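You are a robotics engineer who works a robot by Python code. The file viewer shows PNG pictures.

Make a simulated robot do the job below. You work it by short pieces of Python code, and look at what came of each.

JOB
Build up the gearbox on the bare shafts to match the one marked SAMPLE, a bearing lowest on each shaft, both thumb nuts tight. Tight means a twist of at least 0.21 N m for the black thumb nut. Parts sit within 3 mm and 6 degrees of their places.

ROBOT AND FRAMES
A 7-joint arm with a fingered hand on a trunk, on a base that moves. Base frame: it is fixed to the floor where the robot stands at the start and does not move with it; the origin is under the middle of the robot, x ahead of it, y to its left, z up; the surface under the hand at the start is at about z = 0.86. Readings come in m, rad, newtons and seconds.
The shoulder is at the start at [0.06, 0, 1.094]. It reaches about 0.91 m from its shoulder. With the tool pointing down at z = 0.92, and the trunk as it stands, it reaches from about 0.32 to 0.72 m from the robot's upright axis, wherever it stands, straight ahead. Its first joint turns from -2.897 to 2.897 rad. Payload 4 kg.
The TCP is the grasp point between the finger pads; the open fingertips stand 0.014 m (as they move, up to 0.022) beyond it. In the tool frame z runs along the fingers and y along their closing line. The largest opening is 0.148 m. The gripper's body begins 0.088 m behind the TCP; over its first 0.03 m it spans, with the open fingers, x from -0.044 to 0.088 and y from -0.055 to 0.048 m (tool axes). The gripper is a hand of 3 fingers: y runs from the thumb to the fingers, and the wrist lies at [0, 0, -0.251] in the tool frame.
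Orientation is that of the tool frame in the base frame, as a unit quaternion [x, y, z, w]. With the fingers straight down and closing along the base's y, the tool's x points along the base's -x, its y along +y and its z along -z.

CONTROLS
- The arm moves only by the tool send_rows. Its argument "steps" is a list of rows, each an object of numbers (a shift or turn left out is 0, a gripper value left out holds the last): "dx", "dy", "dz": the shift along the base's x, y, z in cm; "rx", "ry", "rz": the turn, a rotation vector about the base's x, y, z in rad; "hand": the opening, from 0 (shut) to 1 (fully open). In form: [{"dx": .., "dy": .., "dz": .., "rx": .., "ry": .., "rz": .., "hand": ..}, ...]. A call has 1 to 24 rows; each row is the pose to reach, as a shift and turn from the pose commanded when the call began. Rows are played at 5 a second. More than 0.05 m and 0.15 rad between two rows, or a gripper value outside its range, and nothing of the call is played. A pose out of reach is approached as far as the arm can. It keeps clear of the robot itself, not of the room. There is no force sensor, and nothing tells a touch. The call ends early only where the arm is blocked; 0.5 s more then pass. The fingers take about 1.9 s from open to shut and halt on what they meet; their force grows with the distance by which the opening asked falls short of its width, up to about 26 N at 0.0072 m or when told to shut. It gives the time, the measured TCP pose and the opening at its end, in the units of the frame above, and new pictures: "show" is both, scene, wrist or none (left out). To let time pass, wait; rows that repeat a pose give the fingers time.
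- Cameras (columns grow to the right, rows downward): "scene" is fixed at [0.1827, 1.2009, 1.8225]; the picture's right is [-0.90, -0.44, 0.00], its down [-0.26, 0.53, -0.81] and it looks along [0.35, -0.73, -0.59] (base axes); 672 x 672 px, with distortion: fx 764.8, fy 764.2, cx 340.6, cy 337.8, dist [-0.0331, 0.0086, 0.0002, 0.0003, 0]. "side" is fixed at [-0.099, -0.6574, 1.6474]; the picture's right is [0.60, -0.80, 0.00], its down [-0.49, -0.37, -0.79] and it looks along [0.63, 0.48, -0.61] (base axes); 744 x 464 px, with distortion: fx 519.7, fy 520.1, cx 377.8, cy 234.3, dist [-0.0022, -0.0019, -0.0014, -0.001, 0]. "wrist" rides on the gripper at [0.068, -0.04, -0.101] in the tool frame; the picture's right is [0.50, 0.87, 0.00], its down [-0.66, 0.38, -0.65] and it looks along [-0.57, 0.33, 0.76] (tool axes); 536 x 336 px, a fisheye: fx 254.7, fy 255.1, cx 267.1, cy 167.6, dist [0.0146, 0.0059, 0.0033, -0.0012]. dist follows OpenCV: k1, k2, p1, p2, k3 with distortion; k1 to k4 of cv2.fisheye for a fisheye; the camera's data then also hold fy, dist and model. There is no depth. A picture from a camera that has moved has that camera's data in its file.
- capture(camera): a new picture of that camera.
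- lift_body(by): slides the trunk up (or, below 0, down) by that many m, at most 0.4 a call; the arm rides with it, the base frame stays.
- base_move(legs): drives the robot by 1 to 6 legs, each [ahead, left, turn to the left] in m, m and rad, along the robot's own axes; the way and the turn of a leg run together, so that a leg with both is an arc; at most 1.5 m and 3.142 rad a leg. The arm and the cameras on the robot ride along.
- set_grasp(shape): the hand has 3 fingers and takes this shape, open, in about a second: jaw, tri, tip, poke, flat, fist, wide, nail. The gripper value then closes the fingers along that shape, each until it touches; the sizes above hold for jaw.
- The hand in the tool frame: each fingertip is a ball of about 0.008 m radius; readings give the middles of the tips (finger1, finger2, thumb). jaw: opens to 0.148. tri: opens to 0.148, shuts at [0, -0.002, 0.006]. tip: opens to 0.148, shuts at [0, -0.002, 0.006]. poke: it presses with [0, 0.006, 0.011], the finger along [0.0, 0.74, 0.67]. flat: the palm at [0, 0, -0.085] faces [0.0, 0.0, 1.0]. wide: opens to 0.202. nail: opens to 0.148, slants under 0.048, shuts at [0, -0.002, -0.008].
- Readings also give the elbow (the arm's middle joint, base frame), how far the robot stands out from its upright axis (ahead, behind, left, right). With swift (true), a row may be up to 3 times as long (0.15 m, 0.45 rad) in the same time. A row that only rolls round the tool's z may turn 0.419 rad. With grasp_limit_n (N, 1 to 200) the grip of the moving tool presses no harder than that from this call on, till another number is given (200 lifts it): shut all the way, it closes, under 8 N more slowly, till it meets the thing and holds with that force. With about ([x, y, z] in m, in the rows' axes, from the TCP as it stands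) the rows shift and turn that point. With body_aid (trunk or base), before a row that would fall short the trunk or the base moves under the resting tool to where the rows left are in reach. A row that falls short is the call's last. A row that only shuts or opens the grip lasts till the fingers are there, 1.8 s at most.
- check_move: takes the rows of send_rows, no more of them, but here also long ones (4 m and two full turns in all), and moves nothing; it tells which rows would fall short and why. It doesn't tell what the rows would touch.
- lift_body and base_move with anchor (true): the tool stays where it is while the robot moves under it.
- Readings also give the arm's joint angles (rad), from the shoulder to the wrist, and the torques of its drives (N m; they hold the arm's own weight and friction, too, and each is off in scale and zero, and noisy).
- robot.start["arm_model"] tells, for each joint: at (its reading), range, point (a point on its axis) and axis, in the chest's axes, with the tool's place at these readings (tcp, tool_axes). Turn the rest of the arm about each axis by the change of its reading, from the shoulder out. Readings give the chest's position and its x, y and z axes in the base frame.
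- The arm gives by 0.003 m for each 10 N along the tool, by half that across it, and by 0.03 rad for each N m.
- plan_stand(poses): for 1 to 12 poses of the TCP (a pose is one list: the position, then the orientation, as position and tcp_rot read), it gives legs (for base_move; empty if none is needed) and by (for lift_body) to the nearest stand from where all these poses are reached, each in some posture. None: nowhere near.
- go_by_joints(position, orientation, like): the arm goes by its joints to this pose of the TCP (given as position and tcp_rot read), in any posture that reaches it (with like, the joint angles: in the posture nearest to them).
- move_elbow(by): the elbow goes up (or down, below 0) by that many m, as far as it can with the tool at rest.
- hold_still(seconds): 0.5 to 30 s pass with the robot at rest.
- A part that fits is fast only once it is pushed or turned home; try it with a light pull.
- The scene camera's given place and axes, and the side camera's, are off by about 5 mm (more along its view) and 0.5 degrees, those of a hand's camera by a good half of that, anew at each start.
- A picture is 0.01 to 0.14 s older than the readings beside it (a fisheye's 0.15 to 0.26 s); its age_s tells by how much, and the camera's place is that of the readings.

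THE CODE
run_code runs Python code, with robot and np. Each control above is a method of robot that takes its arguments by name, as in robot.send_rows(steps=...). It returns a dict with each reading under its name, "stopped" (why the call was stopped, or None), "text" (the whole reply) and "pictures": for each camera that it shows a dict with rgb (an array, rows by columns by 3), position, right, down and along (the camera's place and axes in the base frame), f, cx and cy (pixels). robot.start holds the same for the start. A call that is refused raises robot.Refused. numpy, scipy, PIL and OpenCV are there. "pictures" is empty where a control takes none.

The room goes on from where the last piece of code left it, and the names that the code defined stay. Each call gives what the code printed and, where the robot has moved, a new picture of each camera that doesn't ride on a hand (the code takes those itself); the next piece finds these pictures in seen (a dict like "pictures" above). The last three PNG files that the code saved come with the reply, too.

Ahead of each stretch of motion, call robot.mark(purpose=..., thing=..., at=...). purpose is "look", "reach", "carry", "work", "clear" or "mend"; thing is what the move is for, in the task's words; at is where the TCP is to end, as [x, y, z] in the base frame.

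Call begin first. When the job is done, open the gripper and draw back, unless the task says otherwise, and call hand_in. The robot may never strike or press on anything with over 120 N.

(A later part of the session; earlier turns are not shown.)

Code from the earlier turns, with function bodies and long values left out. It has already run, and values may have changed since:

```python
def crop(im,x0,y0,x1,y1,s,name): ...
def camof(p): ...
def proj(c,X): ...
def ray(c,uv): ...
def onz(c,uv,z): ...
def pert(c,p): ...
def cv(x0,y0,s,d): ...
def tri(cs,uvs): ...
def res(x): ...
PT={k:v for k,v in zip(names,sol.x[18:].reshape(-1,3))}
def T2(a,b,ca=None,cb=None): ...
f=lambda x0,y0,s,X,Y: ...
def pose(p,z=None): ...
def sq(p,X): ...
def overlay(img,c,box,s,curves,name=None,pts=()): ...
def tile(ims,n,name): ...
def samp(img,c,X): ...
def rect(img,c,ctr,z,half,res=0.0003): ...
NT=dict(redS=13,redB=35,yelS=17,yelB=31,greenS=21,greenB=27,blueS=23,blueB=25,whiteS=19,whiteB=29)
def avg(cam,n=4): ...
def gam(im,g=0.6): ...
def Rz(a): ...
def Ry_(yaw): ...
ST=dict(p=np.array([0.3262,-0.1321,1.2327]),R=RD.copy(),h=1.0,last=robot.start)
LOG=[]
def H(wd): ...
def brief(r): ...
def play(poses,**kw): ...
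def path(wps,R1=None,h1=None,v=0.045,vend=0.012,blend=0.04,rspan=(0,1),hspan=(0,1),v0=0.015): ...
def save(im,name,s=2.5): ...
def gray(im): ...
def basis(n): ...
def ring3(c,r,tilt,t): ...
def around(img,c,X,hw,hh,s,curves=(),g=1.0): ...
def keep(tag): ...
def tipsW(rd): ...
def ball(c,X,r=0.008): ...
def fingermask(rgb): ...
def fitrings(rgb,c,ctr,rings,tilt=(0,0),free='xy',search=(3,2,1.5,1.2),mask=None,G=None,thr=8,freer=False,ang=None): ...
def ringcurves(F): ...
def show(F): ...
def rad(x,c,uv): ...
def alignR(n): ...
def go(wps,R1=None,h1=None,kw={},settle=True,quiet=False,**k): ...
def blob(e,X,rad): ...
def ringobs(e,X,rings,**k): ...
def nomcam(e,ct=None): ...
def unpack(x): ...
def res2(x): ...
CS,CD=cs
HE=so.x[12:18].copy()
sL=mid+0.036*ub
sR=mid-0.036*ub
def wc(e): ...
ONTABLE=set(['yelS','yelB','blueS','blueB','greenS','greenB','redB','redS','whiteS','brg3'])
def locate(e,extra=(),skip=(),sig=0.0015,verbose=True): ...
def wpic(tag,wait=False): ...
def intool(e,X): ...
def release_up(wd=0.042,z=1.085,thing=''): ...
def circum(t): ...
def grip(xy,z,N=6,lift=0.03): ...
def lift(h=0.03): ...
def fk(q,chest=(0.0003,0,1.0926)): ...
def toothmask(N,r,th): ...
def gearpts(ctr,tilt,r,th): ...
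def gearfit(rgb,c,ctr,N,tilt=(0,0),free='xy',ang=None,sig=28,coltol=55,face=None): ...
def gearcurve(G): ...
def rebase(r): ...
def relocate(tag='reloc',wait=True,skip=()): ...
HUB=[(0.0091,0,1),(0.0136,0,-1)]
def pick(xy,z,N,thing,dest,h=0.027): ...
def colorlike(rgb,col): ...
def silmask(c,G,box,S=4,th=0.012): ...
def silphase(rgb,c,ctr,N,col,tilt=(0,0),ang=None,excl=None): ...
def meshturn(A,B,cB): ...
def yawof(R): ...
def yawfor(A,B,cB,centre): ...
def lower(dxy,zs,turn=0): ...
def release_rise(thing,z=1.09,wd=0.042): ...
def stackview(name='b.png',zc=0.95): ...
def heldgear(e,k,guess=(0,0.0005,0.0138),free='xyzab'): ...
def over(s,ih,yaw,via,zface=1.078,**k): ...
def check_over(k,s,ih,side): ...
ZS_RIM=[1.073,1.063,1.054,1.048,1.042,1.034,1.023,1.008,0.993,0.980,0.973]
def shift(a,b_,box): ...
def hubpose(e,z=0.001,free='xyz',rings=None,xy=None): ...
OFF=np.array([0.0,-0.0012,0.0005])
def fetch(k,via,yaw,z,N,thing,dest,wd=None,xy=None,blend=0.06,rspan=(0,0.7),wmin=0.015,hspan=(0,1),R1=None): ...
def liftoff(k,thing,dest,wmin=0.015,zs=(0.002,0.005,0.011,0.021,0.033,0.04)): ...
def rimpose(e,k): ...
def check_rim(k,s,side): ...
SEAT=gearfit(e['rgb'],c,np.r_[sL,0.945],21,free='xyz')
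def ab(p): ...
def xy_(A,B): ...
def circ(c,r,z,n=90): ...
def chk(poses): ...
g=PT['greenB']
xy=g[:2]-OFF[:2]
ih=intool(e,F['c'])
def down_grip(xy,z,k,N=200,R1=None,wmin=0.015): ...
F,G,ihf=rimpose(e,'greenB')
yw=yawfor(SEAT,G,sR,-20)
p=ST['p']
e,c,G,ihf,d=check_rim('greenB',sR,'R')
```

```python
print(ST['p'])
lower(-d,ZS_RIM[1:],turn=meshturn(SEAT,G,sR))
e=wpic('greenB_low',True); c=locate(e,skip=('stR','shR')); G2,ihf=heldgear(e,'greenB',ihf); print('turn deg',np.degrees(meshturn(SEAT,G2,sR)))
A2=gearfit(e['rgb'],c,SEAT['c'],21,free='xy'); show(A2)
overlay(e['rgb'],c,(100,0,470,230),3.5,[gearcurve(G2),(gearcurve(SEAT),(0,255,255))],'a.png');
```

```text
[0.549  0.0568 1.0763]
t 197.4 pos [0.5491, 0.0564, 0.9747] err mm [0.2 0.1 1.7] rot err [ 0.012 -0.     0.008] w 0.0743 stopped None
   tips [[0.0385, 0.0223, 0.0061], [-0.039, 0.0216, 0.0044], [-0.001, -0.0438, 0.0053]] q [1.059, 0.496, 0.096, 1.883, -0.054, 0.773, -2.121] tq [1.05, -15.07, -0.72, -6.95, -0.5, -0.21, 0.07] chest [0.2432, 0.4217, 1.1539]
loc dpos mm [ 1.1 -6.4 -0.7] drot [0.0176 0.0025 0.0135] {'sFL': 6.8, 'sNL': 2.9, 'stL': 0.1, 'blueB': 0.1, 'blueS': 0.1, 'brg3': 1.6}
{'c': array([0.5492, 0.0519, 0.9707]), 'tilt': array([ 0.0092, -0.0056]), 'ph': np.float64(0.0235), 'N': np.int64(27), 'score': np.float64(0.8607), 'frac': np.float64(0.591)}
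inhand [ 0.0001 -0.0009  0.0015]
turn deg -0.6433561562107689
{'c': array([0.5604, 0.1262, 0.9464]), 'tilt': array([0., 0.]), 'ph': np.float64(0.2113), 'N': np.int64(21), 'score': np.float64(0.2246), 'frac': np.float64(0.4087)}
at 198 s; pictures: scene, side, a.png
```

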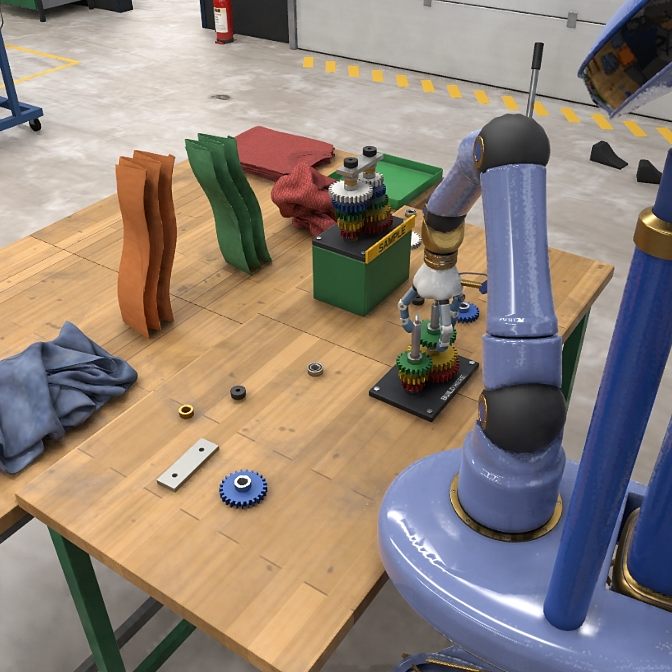

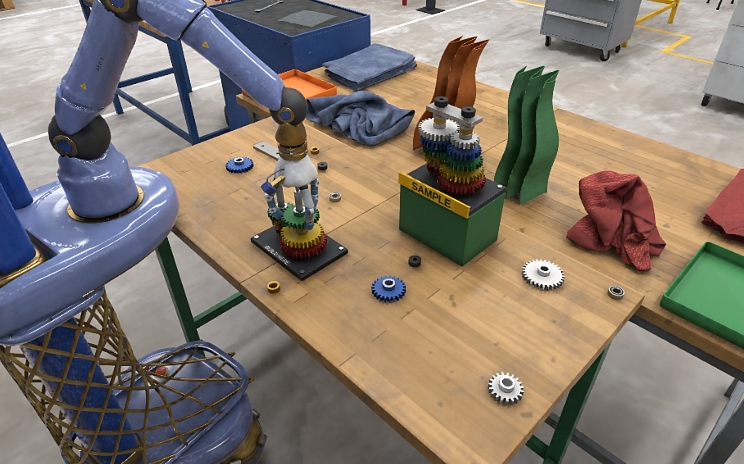

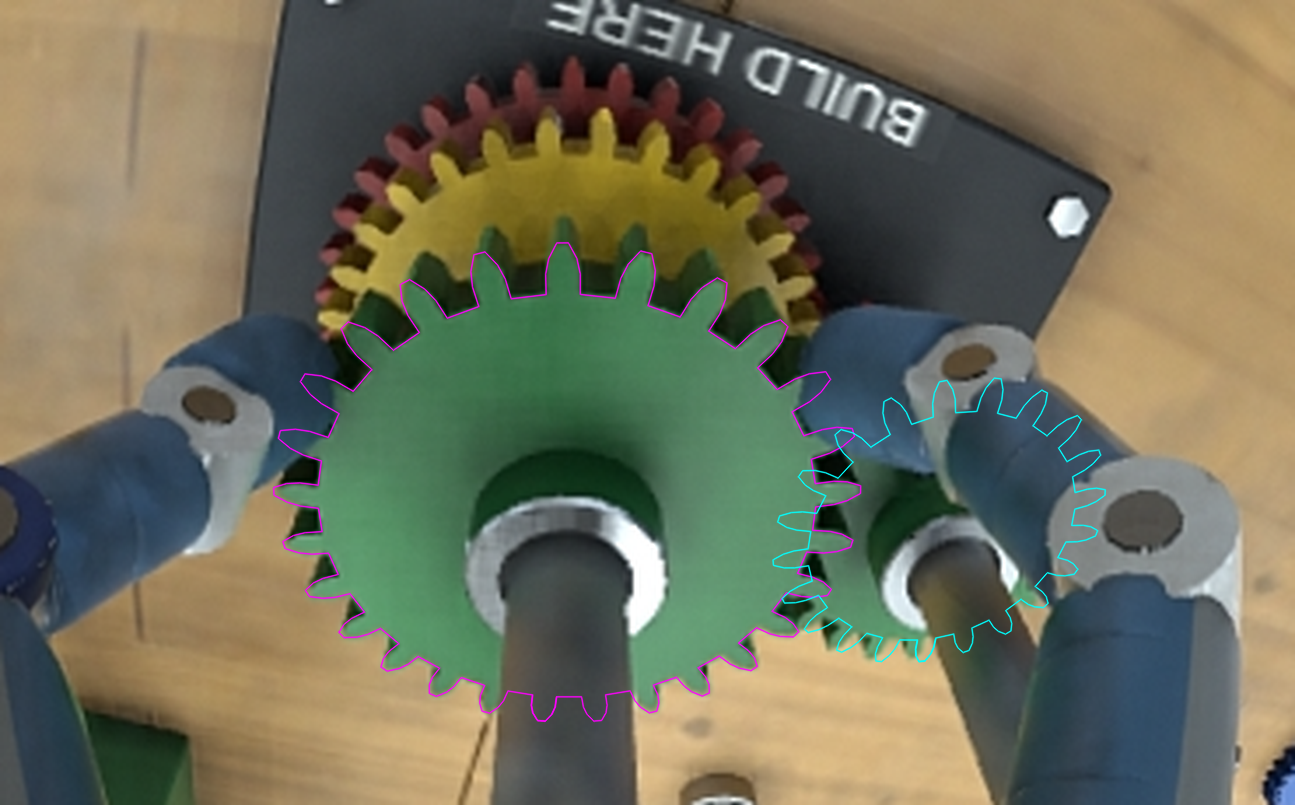

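```python
release_rise('big green gear',z=1.09,wd=0.093)
e=wpic('greenB_done',True); c=locate(e)
GR=gearfit(e['rgb'],c,np.r_[sR,0.946],27,free='xyz'); show(GR)
GL=gearfit(e['rgb'],c,np.r_[sL,0.946],21,free='xy'); show(GL); print('mesh err deg',np.degrees(meshturn(GL,GR,sR)))
overlay(e['rgb'],c,(170,0,400,170),5,[gearcurve(GR),(gearcurve(GL),(0,255,255))],'a.png'); stackview()
```

```text
loc dpos mm [-0.6 -1.6 -0.1] drot [ 0.0089 -0.0021  0.0079] {'sFR': 0.1, 'sFL': 1.5, 'sNL': 0.3, 'shL': 0.4, 'shR': 0.1, 'stL': 0.1, 'stR': 0.2, 'blueS': 0.1, 'brg3': 0.0}
{'c': array([0.5493, 0.0551, 0.9455]), 'tilt': array([0., 0.]), 'ph': np.float64(0.0268), 'N': np.int64(27), 'score': np.float64(0.8857), 'frac': np.float64(0.8796)}
{'c': array([0.5591, 0.1273, 0.946 ]), 'tilt': array([0., 0.]), 'ph': np.float64(0.253), 'N': np.int64(21), 'score': np.float64(0.8478), 'frac': np.float64(0.7738)}
mesh err deg -0.8964993080683213
at 201 s; pictures: scene, side, a.png, b.png
```

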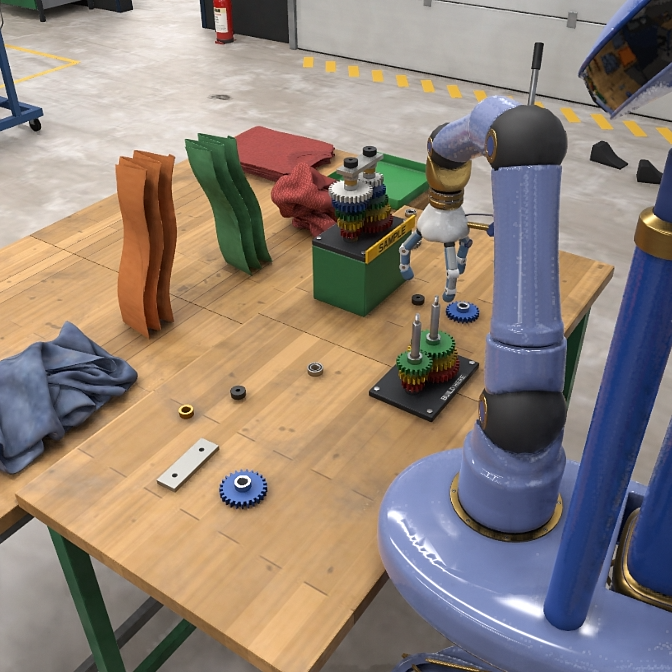

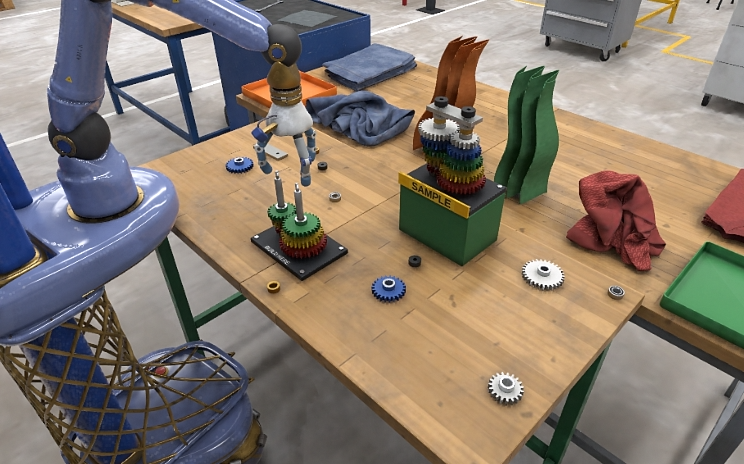

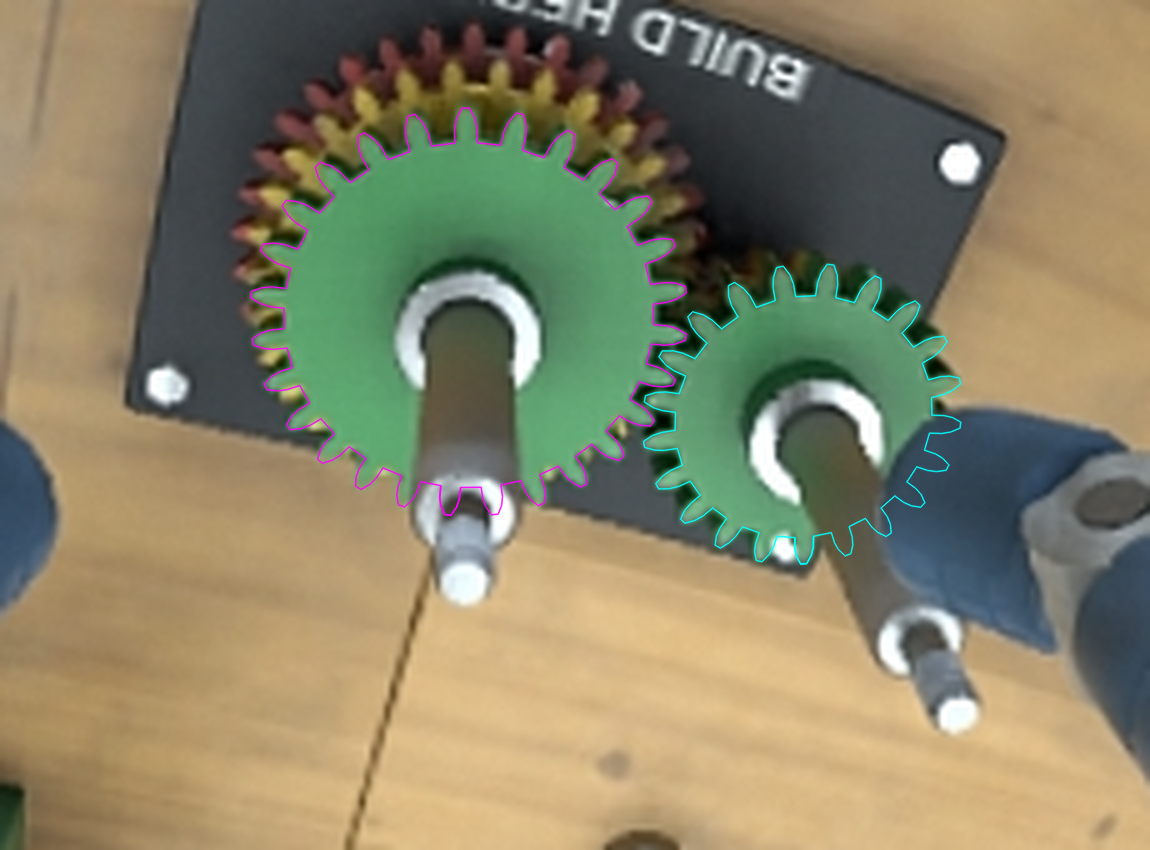

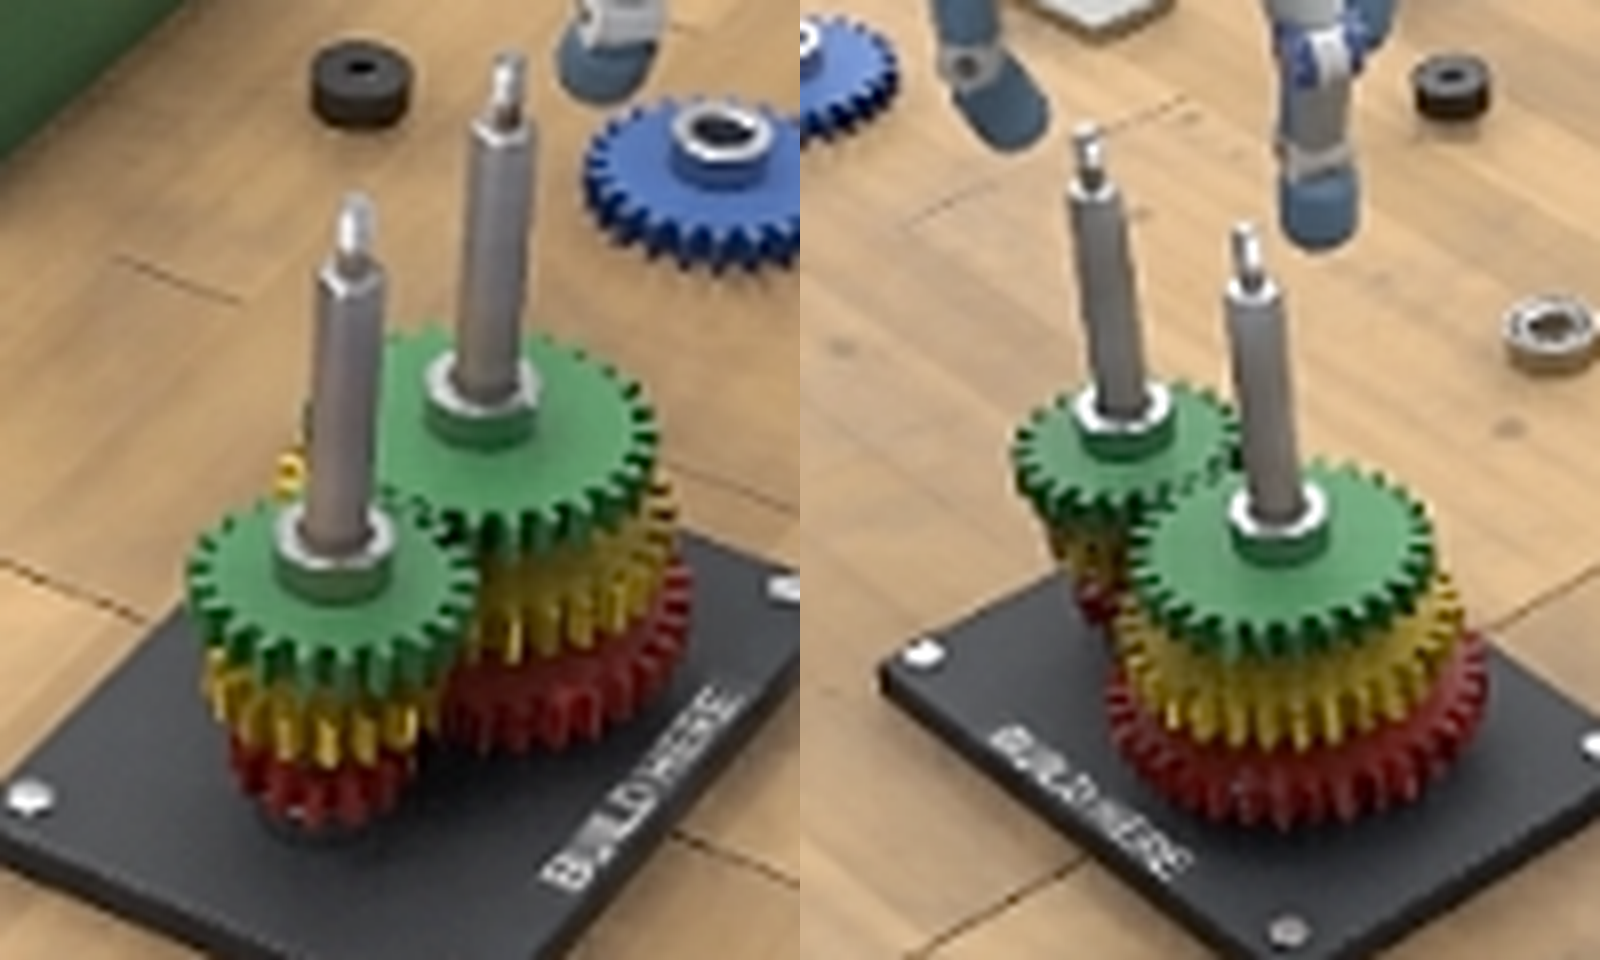

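```python
OFF[:]=[-0.0006,-0.0015,0.0002]
e=fetch('blueB',[[0.625,0.245,1.09]],-58,0.8748,200,'big blue gear',None,wmin=0.055)
e=liftoff('blueB','big blue gear',[sL[0],sL[1],0.973],wmin=0.055)
F,G,ihf=rimpose(e,'blueB'); overlay(e['rgb'],wc(e),(0,0,536,336),2.5,[gearcurve(G)]+ringcurves(F),'a.png');
```

```text
t 206.7 pos [0.7204, 0.4816, 0.8802] err mm [-0.1  1.2  5.6] rot err [ 0.004 -0.009  0.006] w 0.0648 stopped None
   tips [[0.0368, 0.0197, 0.0054], [-0.0363, 0.0192, 0.006], [-0.0001, -0.0343, 0.0037]] q [0.075, 0.674, 0.264, 1.991, -0.335, 0.51, -0.138] tq [-0.27, -10.79, 0.83, -2.77, -0.03, -0.29, 0.05] chest [0.2428, 0.4222, 1.1549]
t 208.4 pos [0.7205, 0.4811, 0.915] err mm [-0.   0.7  0.4] rot err [ 0.003 -0.004  0.009] w 0.0638 stopped None
   tips [[0.0371, 0.0181, 0.006], [-0.0345, 0.0186, 0.0061], [-0.0001, -0.0343, 0.0037]] q [0.106, 0.59, 0.302, 1.997, -0.298, 0.59, -0.171] tq [-0.08, -14.92, 1.32, -5.77, -0.08, 0.01, 0.05] chest [0.2436, 0.4214, 1.1538]
circum (array([0.0012, 0.0042]), np.float64(0.038502919405273874))
top in hand mm [  0.1   2.3 -10.6] tilt [0. 0.] med 0.28 n 48
{'c': array([0.7204, 0.4814, 0.9157]), 'tilt': array([-0.3326, -0.0238]), 'ph': np.float64(0.0763), 'N': np.int64(25), 'score': np.float64(0.6129), 'frac': np.float64(0.4567)}
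inhand [ 0.0009  0.0005 -0.0011]
at 208 s; pictures: scene, side, a.png
```

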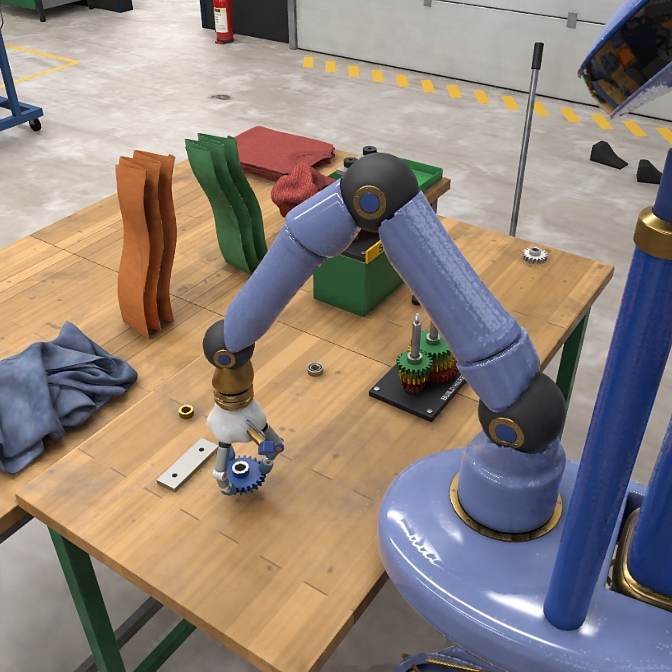

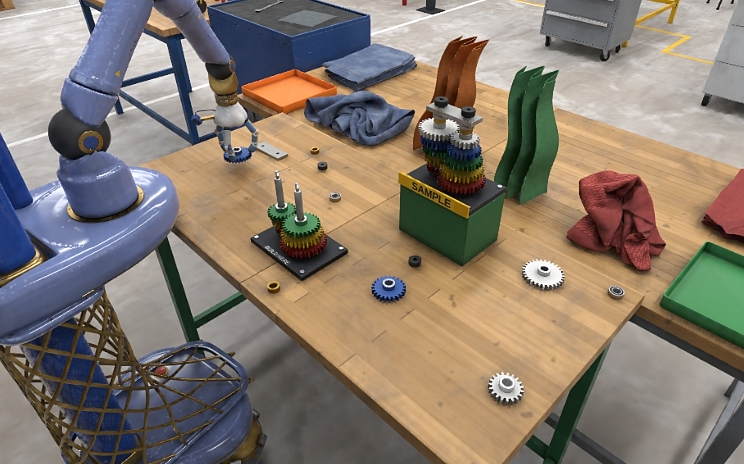

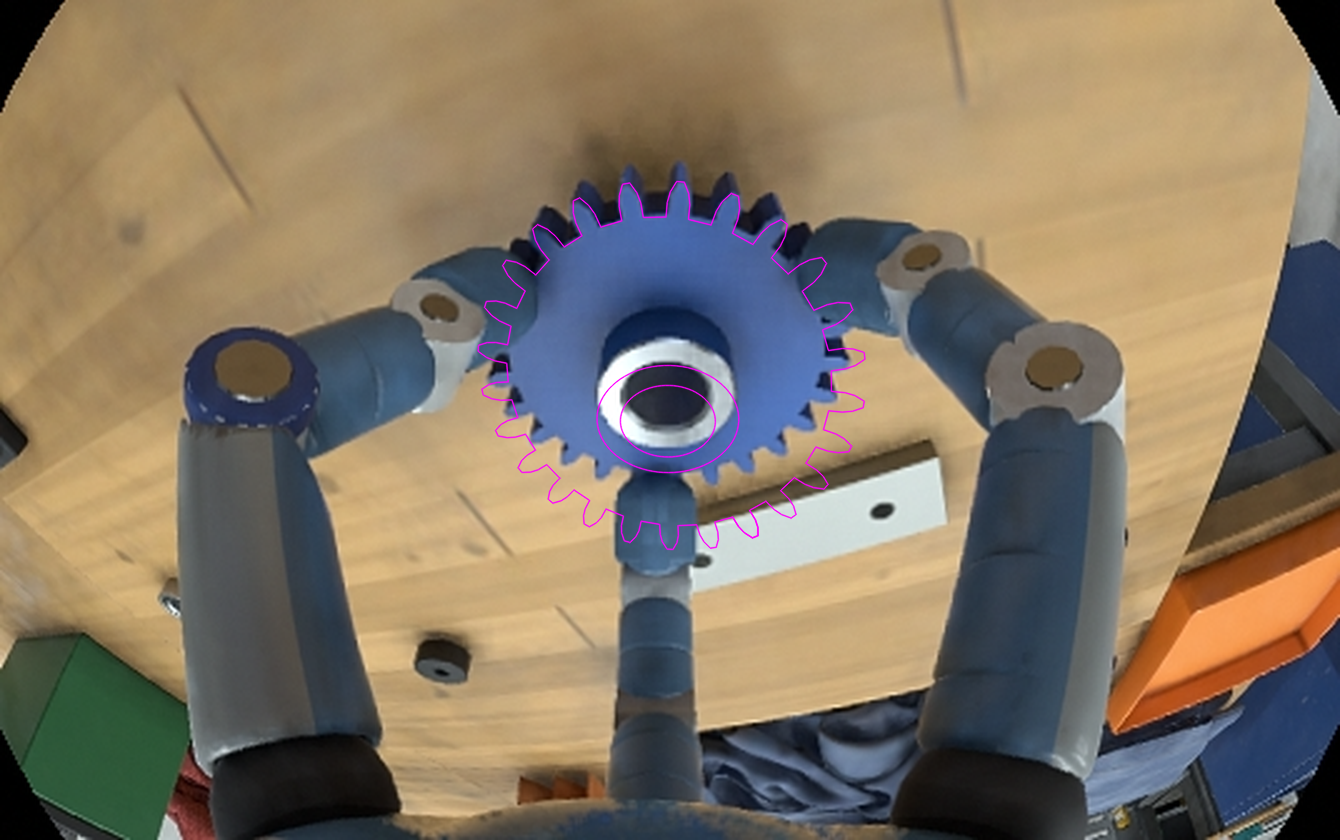

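```python
e=wpic('blueB_lift2'); c=wc(e)
best=None
for z0 in (-0.008,-0.005,-0.002):
  for y0 in (0,0.003,0.006):
    try:
        F=fitrings(e['rgb'],c,e['cp']+e['cR']@np.array([0,y0,z0]),HUB,free='xy',search=(4,3)); F=fitrings(e['rgb'],c,F['c'],HUB,free='xyzab',search=(2,1.5,1.2))
    except Exception as ex: continue
    if best is None or F['n']/(F['med']+.1)>best['n']/(best['med']+.1): best=F
F=best; print(intool(e,F['c'])*1000,F['tilt'],F['med'],F['n'])
n_=basis(np.array([*F['tilt'],1.]))[2]
G=gearfit(e['rgb'],c,F['c']-0.012*n_,25,tilt=F['tilt'],free='xyzab'); show(G); print(intool(e,G['c'])*1000)
overlay(e['rgb'],c,(150,40,400,240),5,[gearcurve(G)]+ringcurves(F),'a.png')
eg=[x for x in LOG if x['tag']=='blueB_grip'][-1]; crop(eg['rgb'],150,40,400,240,5,'b.png')
s_=seen['scene']['rgb']; d_=seen['side']['rgb']; X=ST['p']
tile([around(s_,CS,X,45,40,8,g=0.8),around(d_,CD,X,45,40,8,g=0.8)],2,'c.png')
```

```text
[ 0.6404  1.6234 -4.2737] [0.0112 0.0071] 0.18627459242744182 218
{'c': array([0.7215, 0.4817, 0.9068]), 'tilt': array([0.0197, 0.005 ]), 'ph': np.float64(0.0699), 'N': np.int64(25), 'score': np.float64(0.8237), 'frac': np.float64(0.925)}
[0.6727 1.4996 7.8359]
at 208 s; pictures: a.png, b.png, c.png
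```

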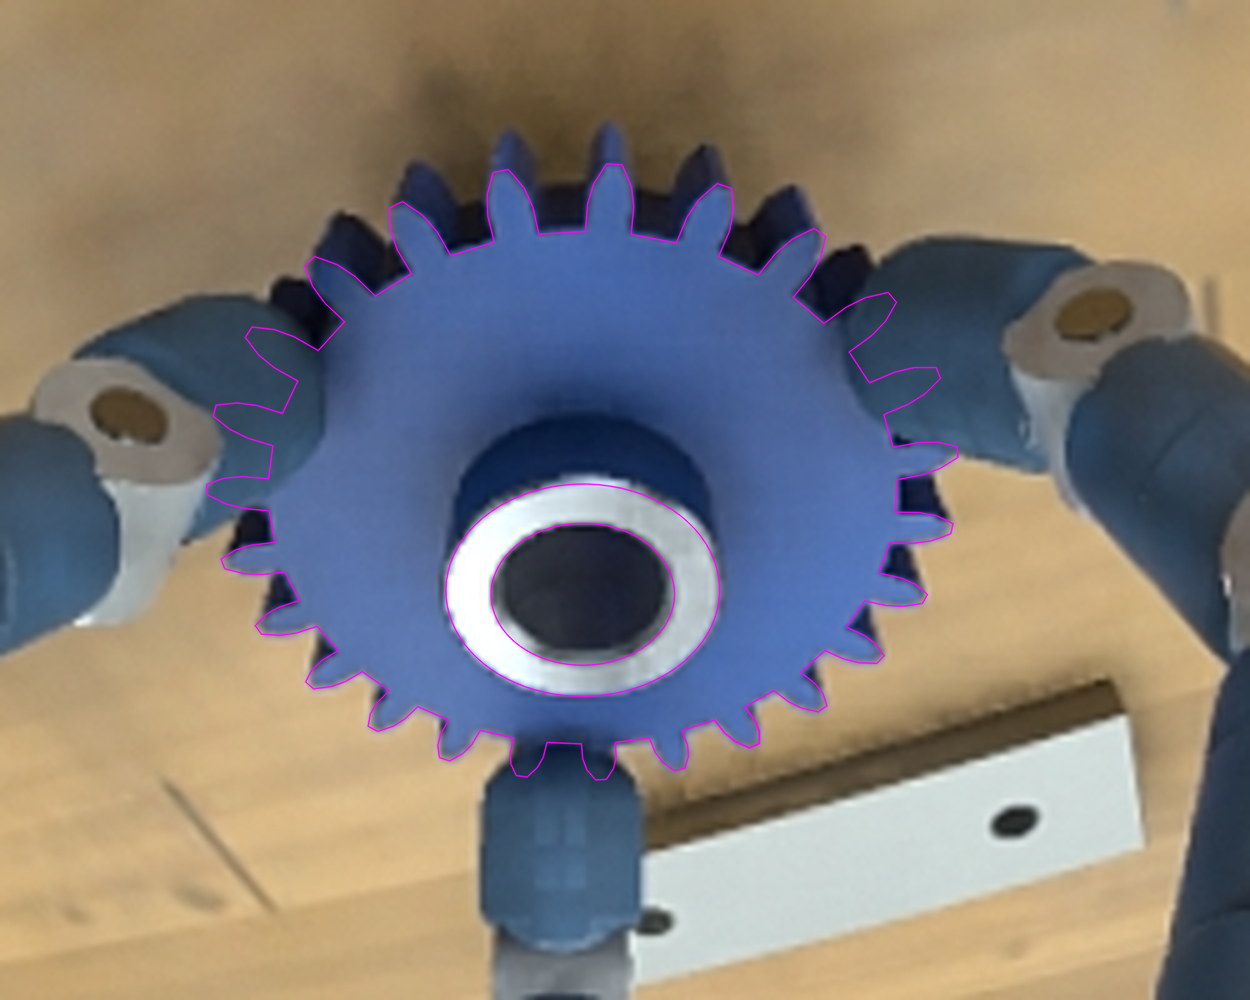

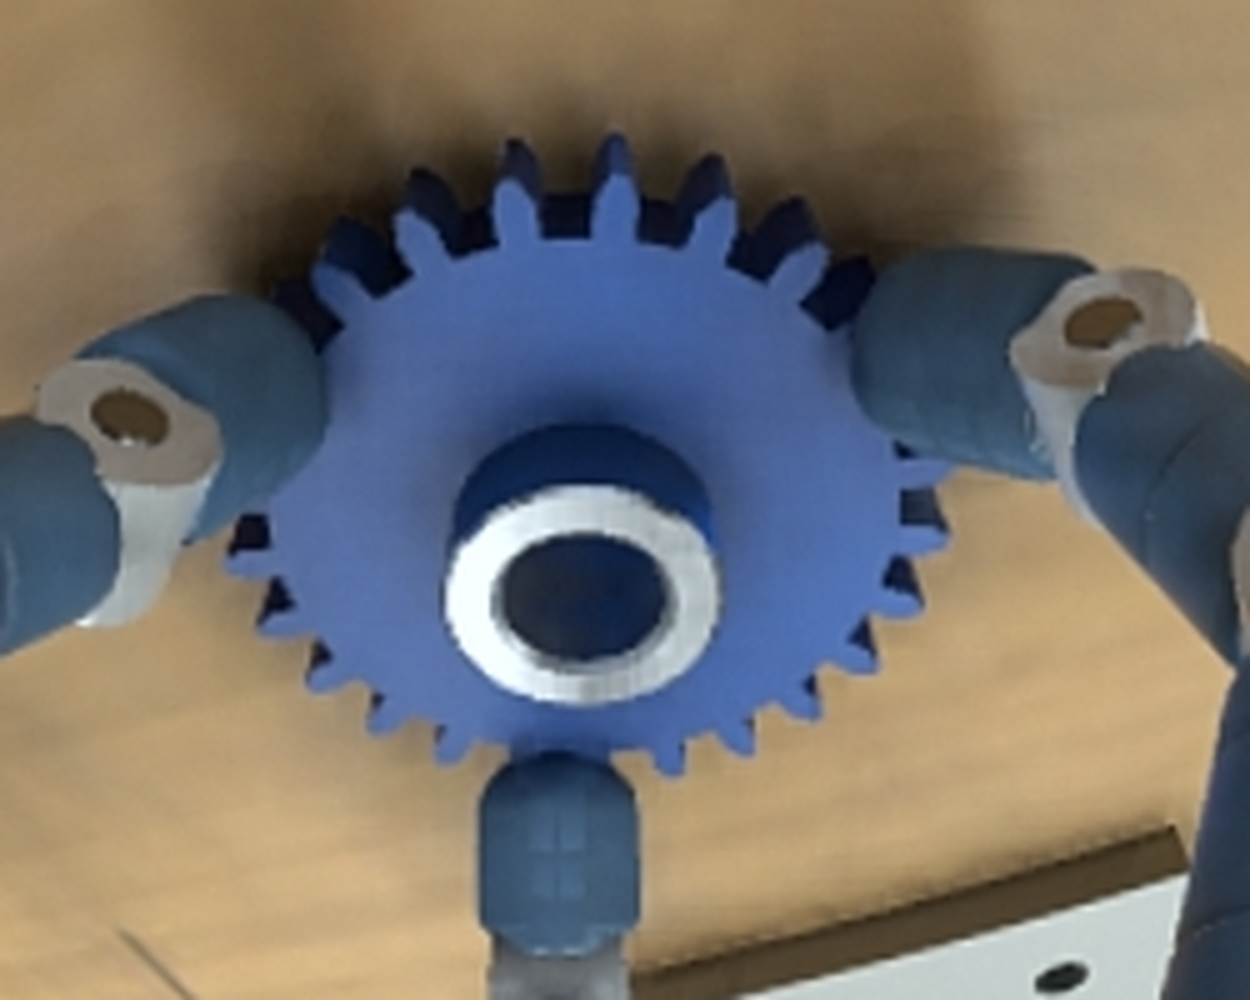

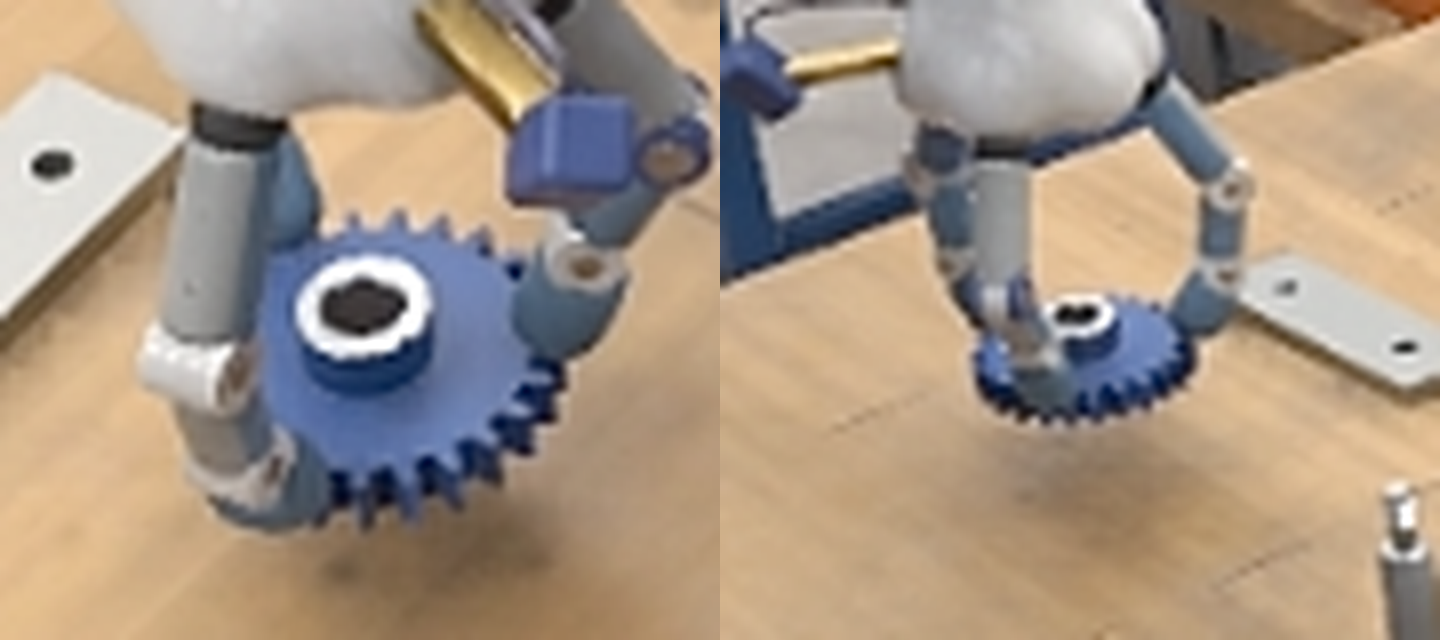

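```python
def heldpose(e,k,zs=(-0.011,-0.008,-0.005,-0.002),verbose=True):
    c=wc(e); best=None; o=e['cp']+(c['t']-pert(nomcam(e),HE)['t'])
    for z0 in zs:
      for x0,y0 in ((0,0),(0,0.003),(0,-0.003),(0.003,0),(-0.003,0)):
        try:
            F=fitrings(e['rgb'],c,o+e['cR']@np.array([x0,y0,z0]),HUB,free='xy',search=(4,3)); F=fitrings(e['rgb'],c,F['c'],HUB,free='xyzab',search=(2,1.5,1.2))
        except Exception as ex: continue
        if best is None or F['n']/(F['med']+.1)>best['n']/(best['med']+.1): best=F
    F=best; n_=basis(np.array([*F['tilt'],1.]))[2]
    G=gearfit(e['rgb'],c,F['c']-0.012*n_,NT[k],tilt=F['tilt'],free='xyzab'); ihf=intool(e,G['c'])
    if verbose: print('hub',(intool(e,F['c'])*1000).round(1),F['tilt'].round(3),round(F['med'],2),F['n'],'face',(ihf*1000).round(1),G['tilt'].round(3),'ph',round(G['ph'],4),'sc',round(G['score'],2))
    return F,G,ihf
rimpose=heldpose
e1=[x for x in LOG if x['tag']=='blueB_lift'][-1]
for x in (eg,e1,e): heldpose(x,'blueB')
ST['last']=robot.hold_still(seconds=1.0); e2=wpic('blueB_creep'); F,G,ihf=heldpose(e2,'blueB'); print(ST['last']['fingertips'],ST['last']['gripper_width'])
```

```text
hub [ 0.2  1.9 -5.1] [0.008 0.012] 0.22 220 face [0.  1.9 7.3] [0.015 0.005] ph 0.058 sc 0.81
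hub [ 0.6  1.6 -4.3] [0.012 0.007] 0.19 216 face [0.7 1.5 7.8] [0.02  0.005] ph 0.0696 sc 0.82
hub [ 0.6  1.6 -4.3] [0.011 0.007] 0.19 218 face [0.7 1.5 7.8] [0.02  0.005] ph 0.0699 sc 0.82
hub [ 0.5  1.7 -4.2] [0.009 0.007] 0.19 218 face [0.7 1.5 7.9] [0.019 0.006] ph 0.0696 sc 0.82
[[0.0371, 0.0181, 0.006], [-0.0345, 0.0186, 0.0061], [-0.0001, -0.0343, 0.0037]] 0.0638
at 209 s; pictures: scene, side
```

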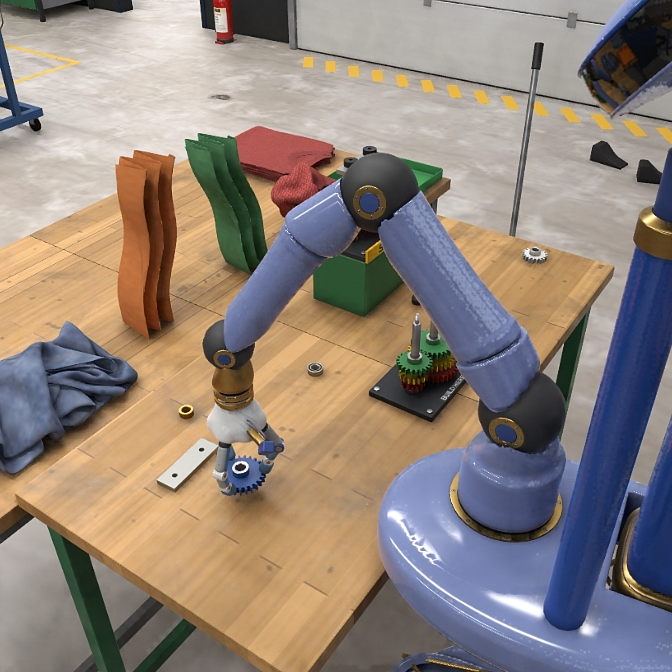

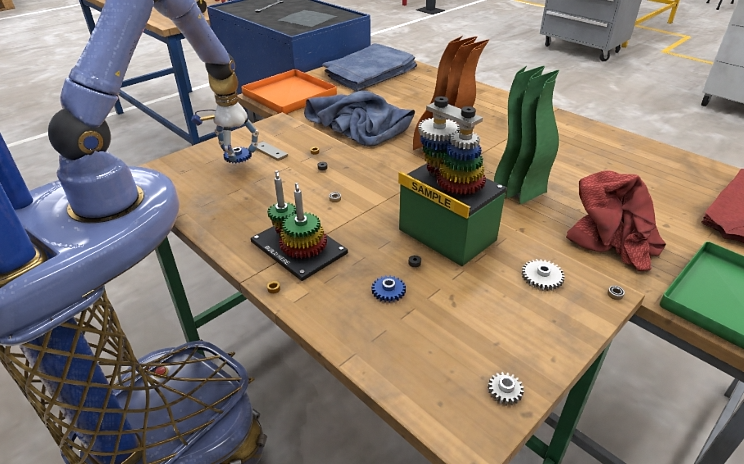

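```python
p=ST['p'].copy(); gxy=(p+ST['R']@ihf)[:2]
robot.mark(purpose='mend',thing='big blue gear',at=[float(gxy[0]),float(gxy[1]),0.876])
R=ST['R']
ps=[(np.r_[p[:2],z],R,None) for z in (0.906,0.895,0.887,0.8835,0.8815)]+[(np.r_[p[:2],0.8815],R,H(0.086))]+[(np.r_[gxy,0.878],R,None),(np.r_[gxy,0.8762],R,None),(np.r_[gxy,0.8762],R,None)]
r=play(ps); brief(r)
e=wpic('blueB_down'); F,G,ihf=heldpose(e,'blueB'); overlay(e['rgb'],wc(e),(120,40,420,260),4,[gearcurve(G)]+ringcurves(F),'a.png');
```

```text
t 212.0 pos [0.7214, 0.481, 0.8764] err mm [-0.1 -0.7  0.2] rot err [ 0.003 -0.004  0.009] w 0.0861 stopped None
   tips [[0.0444, 0.0256, 0.0065], [-0.0457, 0.026, 0.0065], [0.0007, -0.0516, 0.0058]] q [0.068, 0.682, 0.258, 1.986, -0.333, 0.506, -0.14] tq [-0.52, -14.64, 0.86, -4.4, -0.07, -0.02, 0.05] chest [0.2433, 0.4214, 1.1538]
hub [ 0.5 -0.6 -8.1] [0.02  0.012] 0.18 219 face [ 0.1 -0.5  4.3] [0.009 0.009] ph 0.0707 sc 0.95
at 212 s; pictures: scene, side, a.png
```

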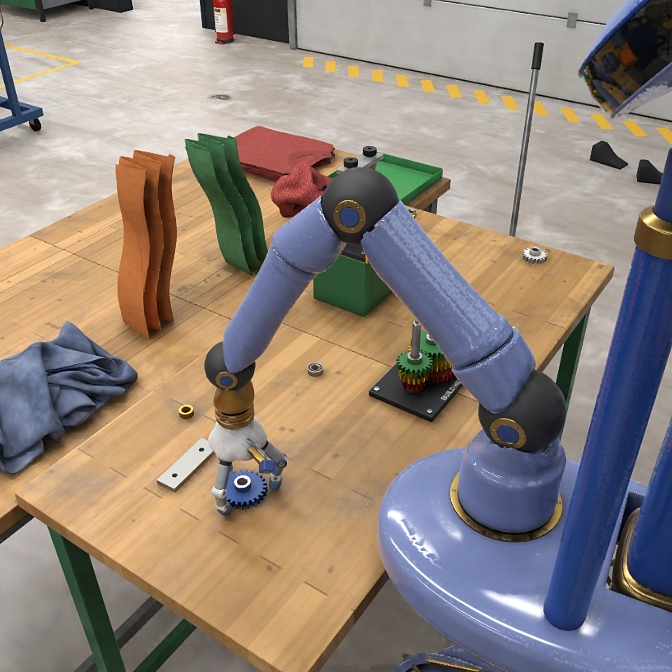

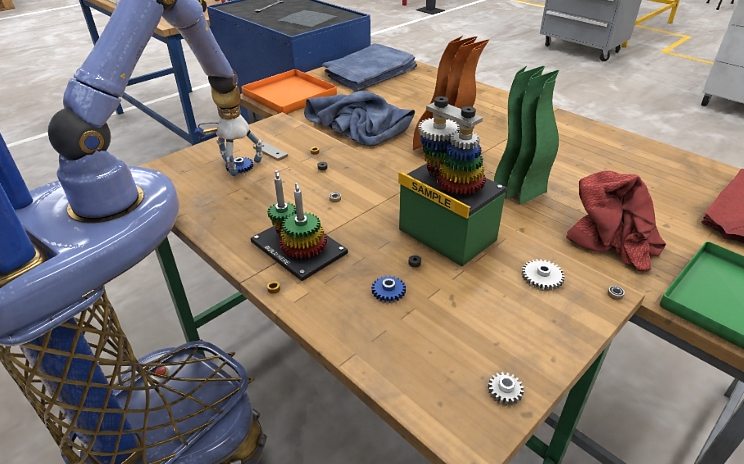

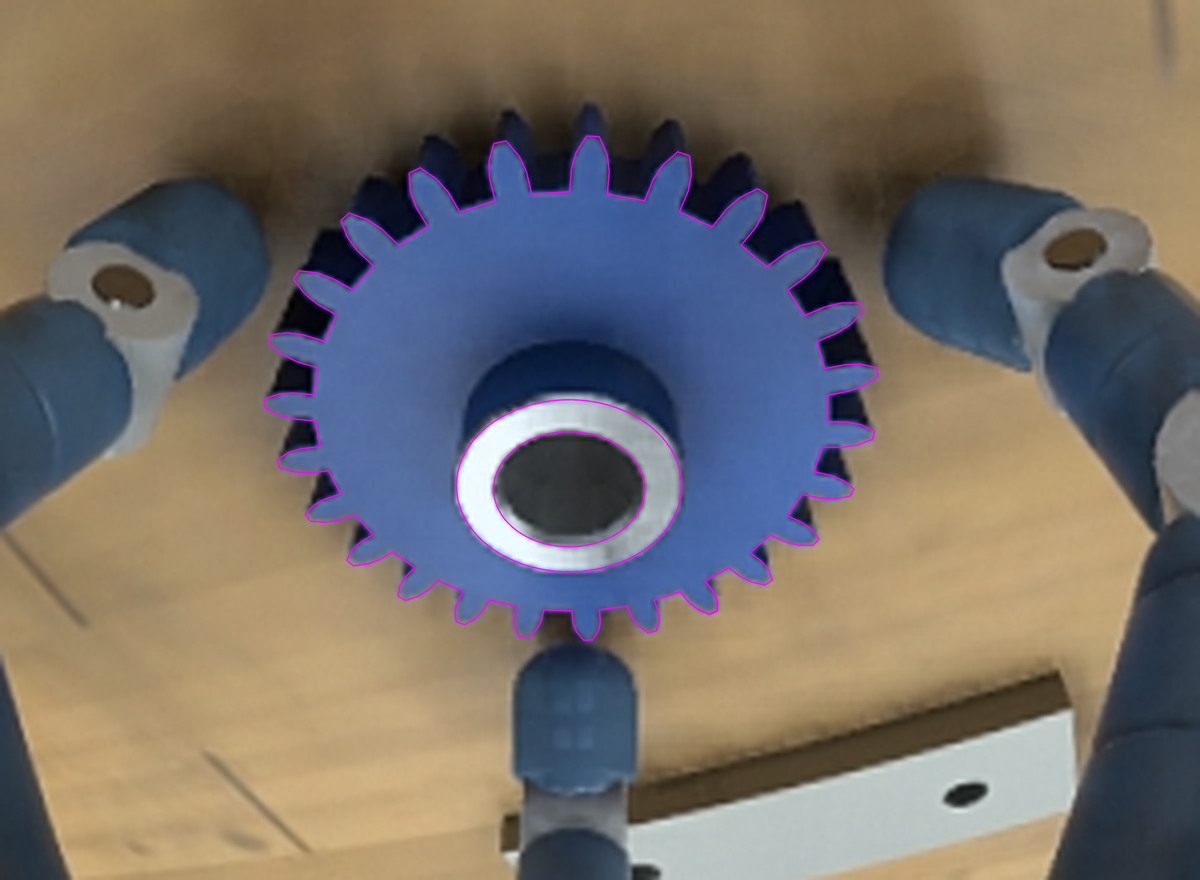

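```python
e=wpic('blueB_down2'); F,G,ihf=heldpose(e,'blueB'); print(e['cam']['t'] if isinstance(e['cam'],dict) else '')
for tag,k in (('greenB_grip','greenB'),):
    x=[x for x in LOG if x['tag']==tag][-1]; heldpose(x,k)
print([ (x['tag'],x['cp'][2].round(4),x['rd']['position'][2],x['rd']['gripper_width']) for x in LOG if x['tag'].endswith('_grip')])
```

```text
hub [ 0.4 -0.6 -8.1] [0.018 0.011] 0.15 221 face [ 0.  -0.5  4.4] [0.01  0.009] ph 0.0705 sc 0.95
[0.6497 0.5187 0.9777]
hub [  0.2   0.3 -11. ] [-0.004  0.019] 0.22 199 face [-0.1  0.3  1.2] [-0.007  0.005] ph 0.0799 sc 0.86
[('brg2_grip', np.float64(0.878), 0.8785, 0.029), ('brg1_grip', np.float64(0.8737), 0.8739, 0.031), ('brg1_grip', np.float64(0.8752), 0.8753, 0.0295), ('redB_grip', np.float64(0.8858), 0.8871, 0.0241), ('yelS_grip', np.float64(0.8848), 0.8853, 0.0359), ('yelS_grip', np.float64(0.8865), 0.8869, 0.0356), ('yelS_grip', np.float64(0.8871), 0.886, 0.0303), ('yelS_grip', np.float64(0.8857), 0.888, 0.024), ('yelS_grip', np.float64(0.8815), 0.8864, 0.0274), ('greenS_grip', np.float64(0.8743), 0.8739, 0.0587), ('greenB_grip', np.float64(0.8745), 0.8752, 0.0749), ('blueB_grip', np.float64(0.8746), 0.8802, 0.0648)]
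at 212 s; pictures: none, as the robot has not moved
```

```python
p=ST['p'].copy(); R=ST['R']; p[:2]+=(R@ihf)[:2]; p[2]=0.8731
r=play([(p,R,None),(p,R,None),(p,R,0.0)]+[(p,R,None)]*2,grasp_limit_n=200); brief(r)
e=wpic('blueB_grip2'); F,G,ihf=heldpose(e,'blueB'); overlay(e['rgb'],wc(e),(120,40,420,260),4,[gearcurve(G)]+ringcurves(F),'a.png');
```

```text
t 214.0 pos [0.7218, 0.4814, 0.8746] err mm [ 0.8 -0.1  1.5] rot err [ 0.007 -0.008  0.005] w 0.0694 stopped None
   tips [[0.0377, 0.0204, 0.0054], [-0.0379, 0.0202, 0.0052], [0.0008, -0.0402, 0.0046]] q [0.066, 0.688, 0.255, 1.99, -0.335, 0.494, -0.138] tq [-0.18, -14.02, 1.62, -4.19, -0.01, 0.0, 0.02] chest [0.2433, 0.4213, 1.1538]
hub [ -0.    2.2 -11.4] [0.011 0.016] 0.17 221 face [-0.1  2.2  0.8] [0.013 0.009] ph 0.0552 sc 0.91
at 214 s; pictures: scene, side, a.png
```

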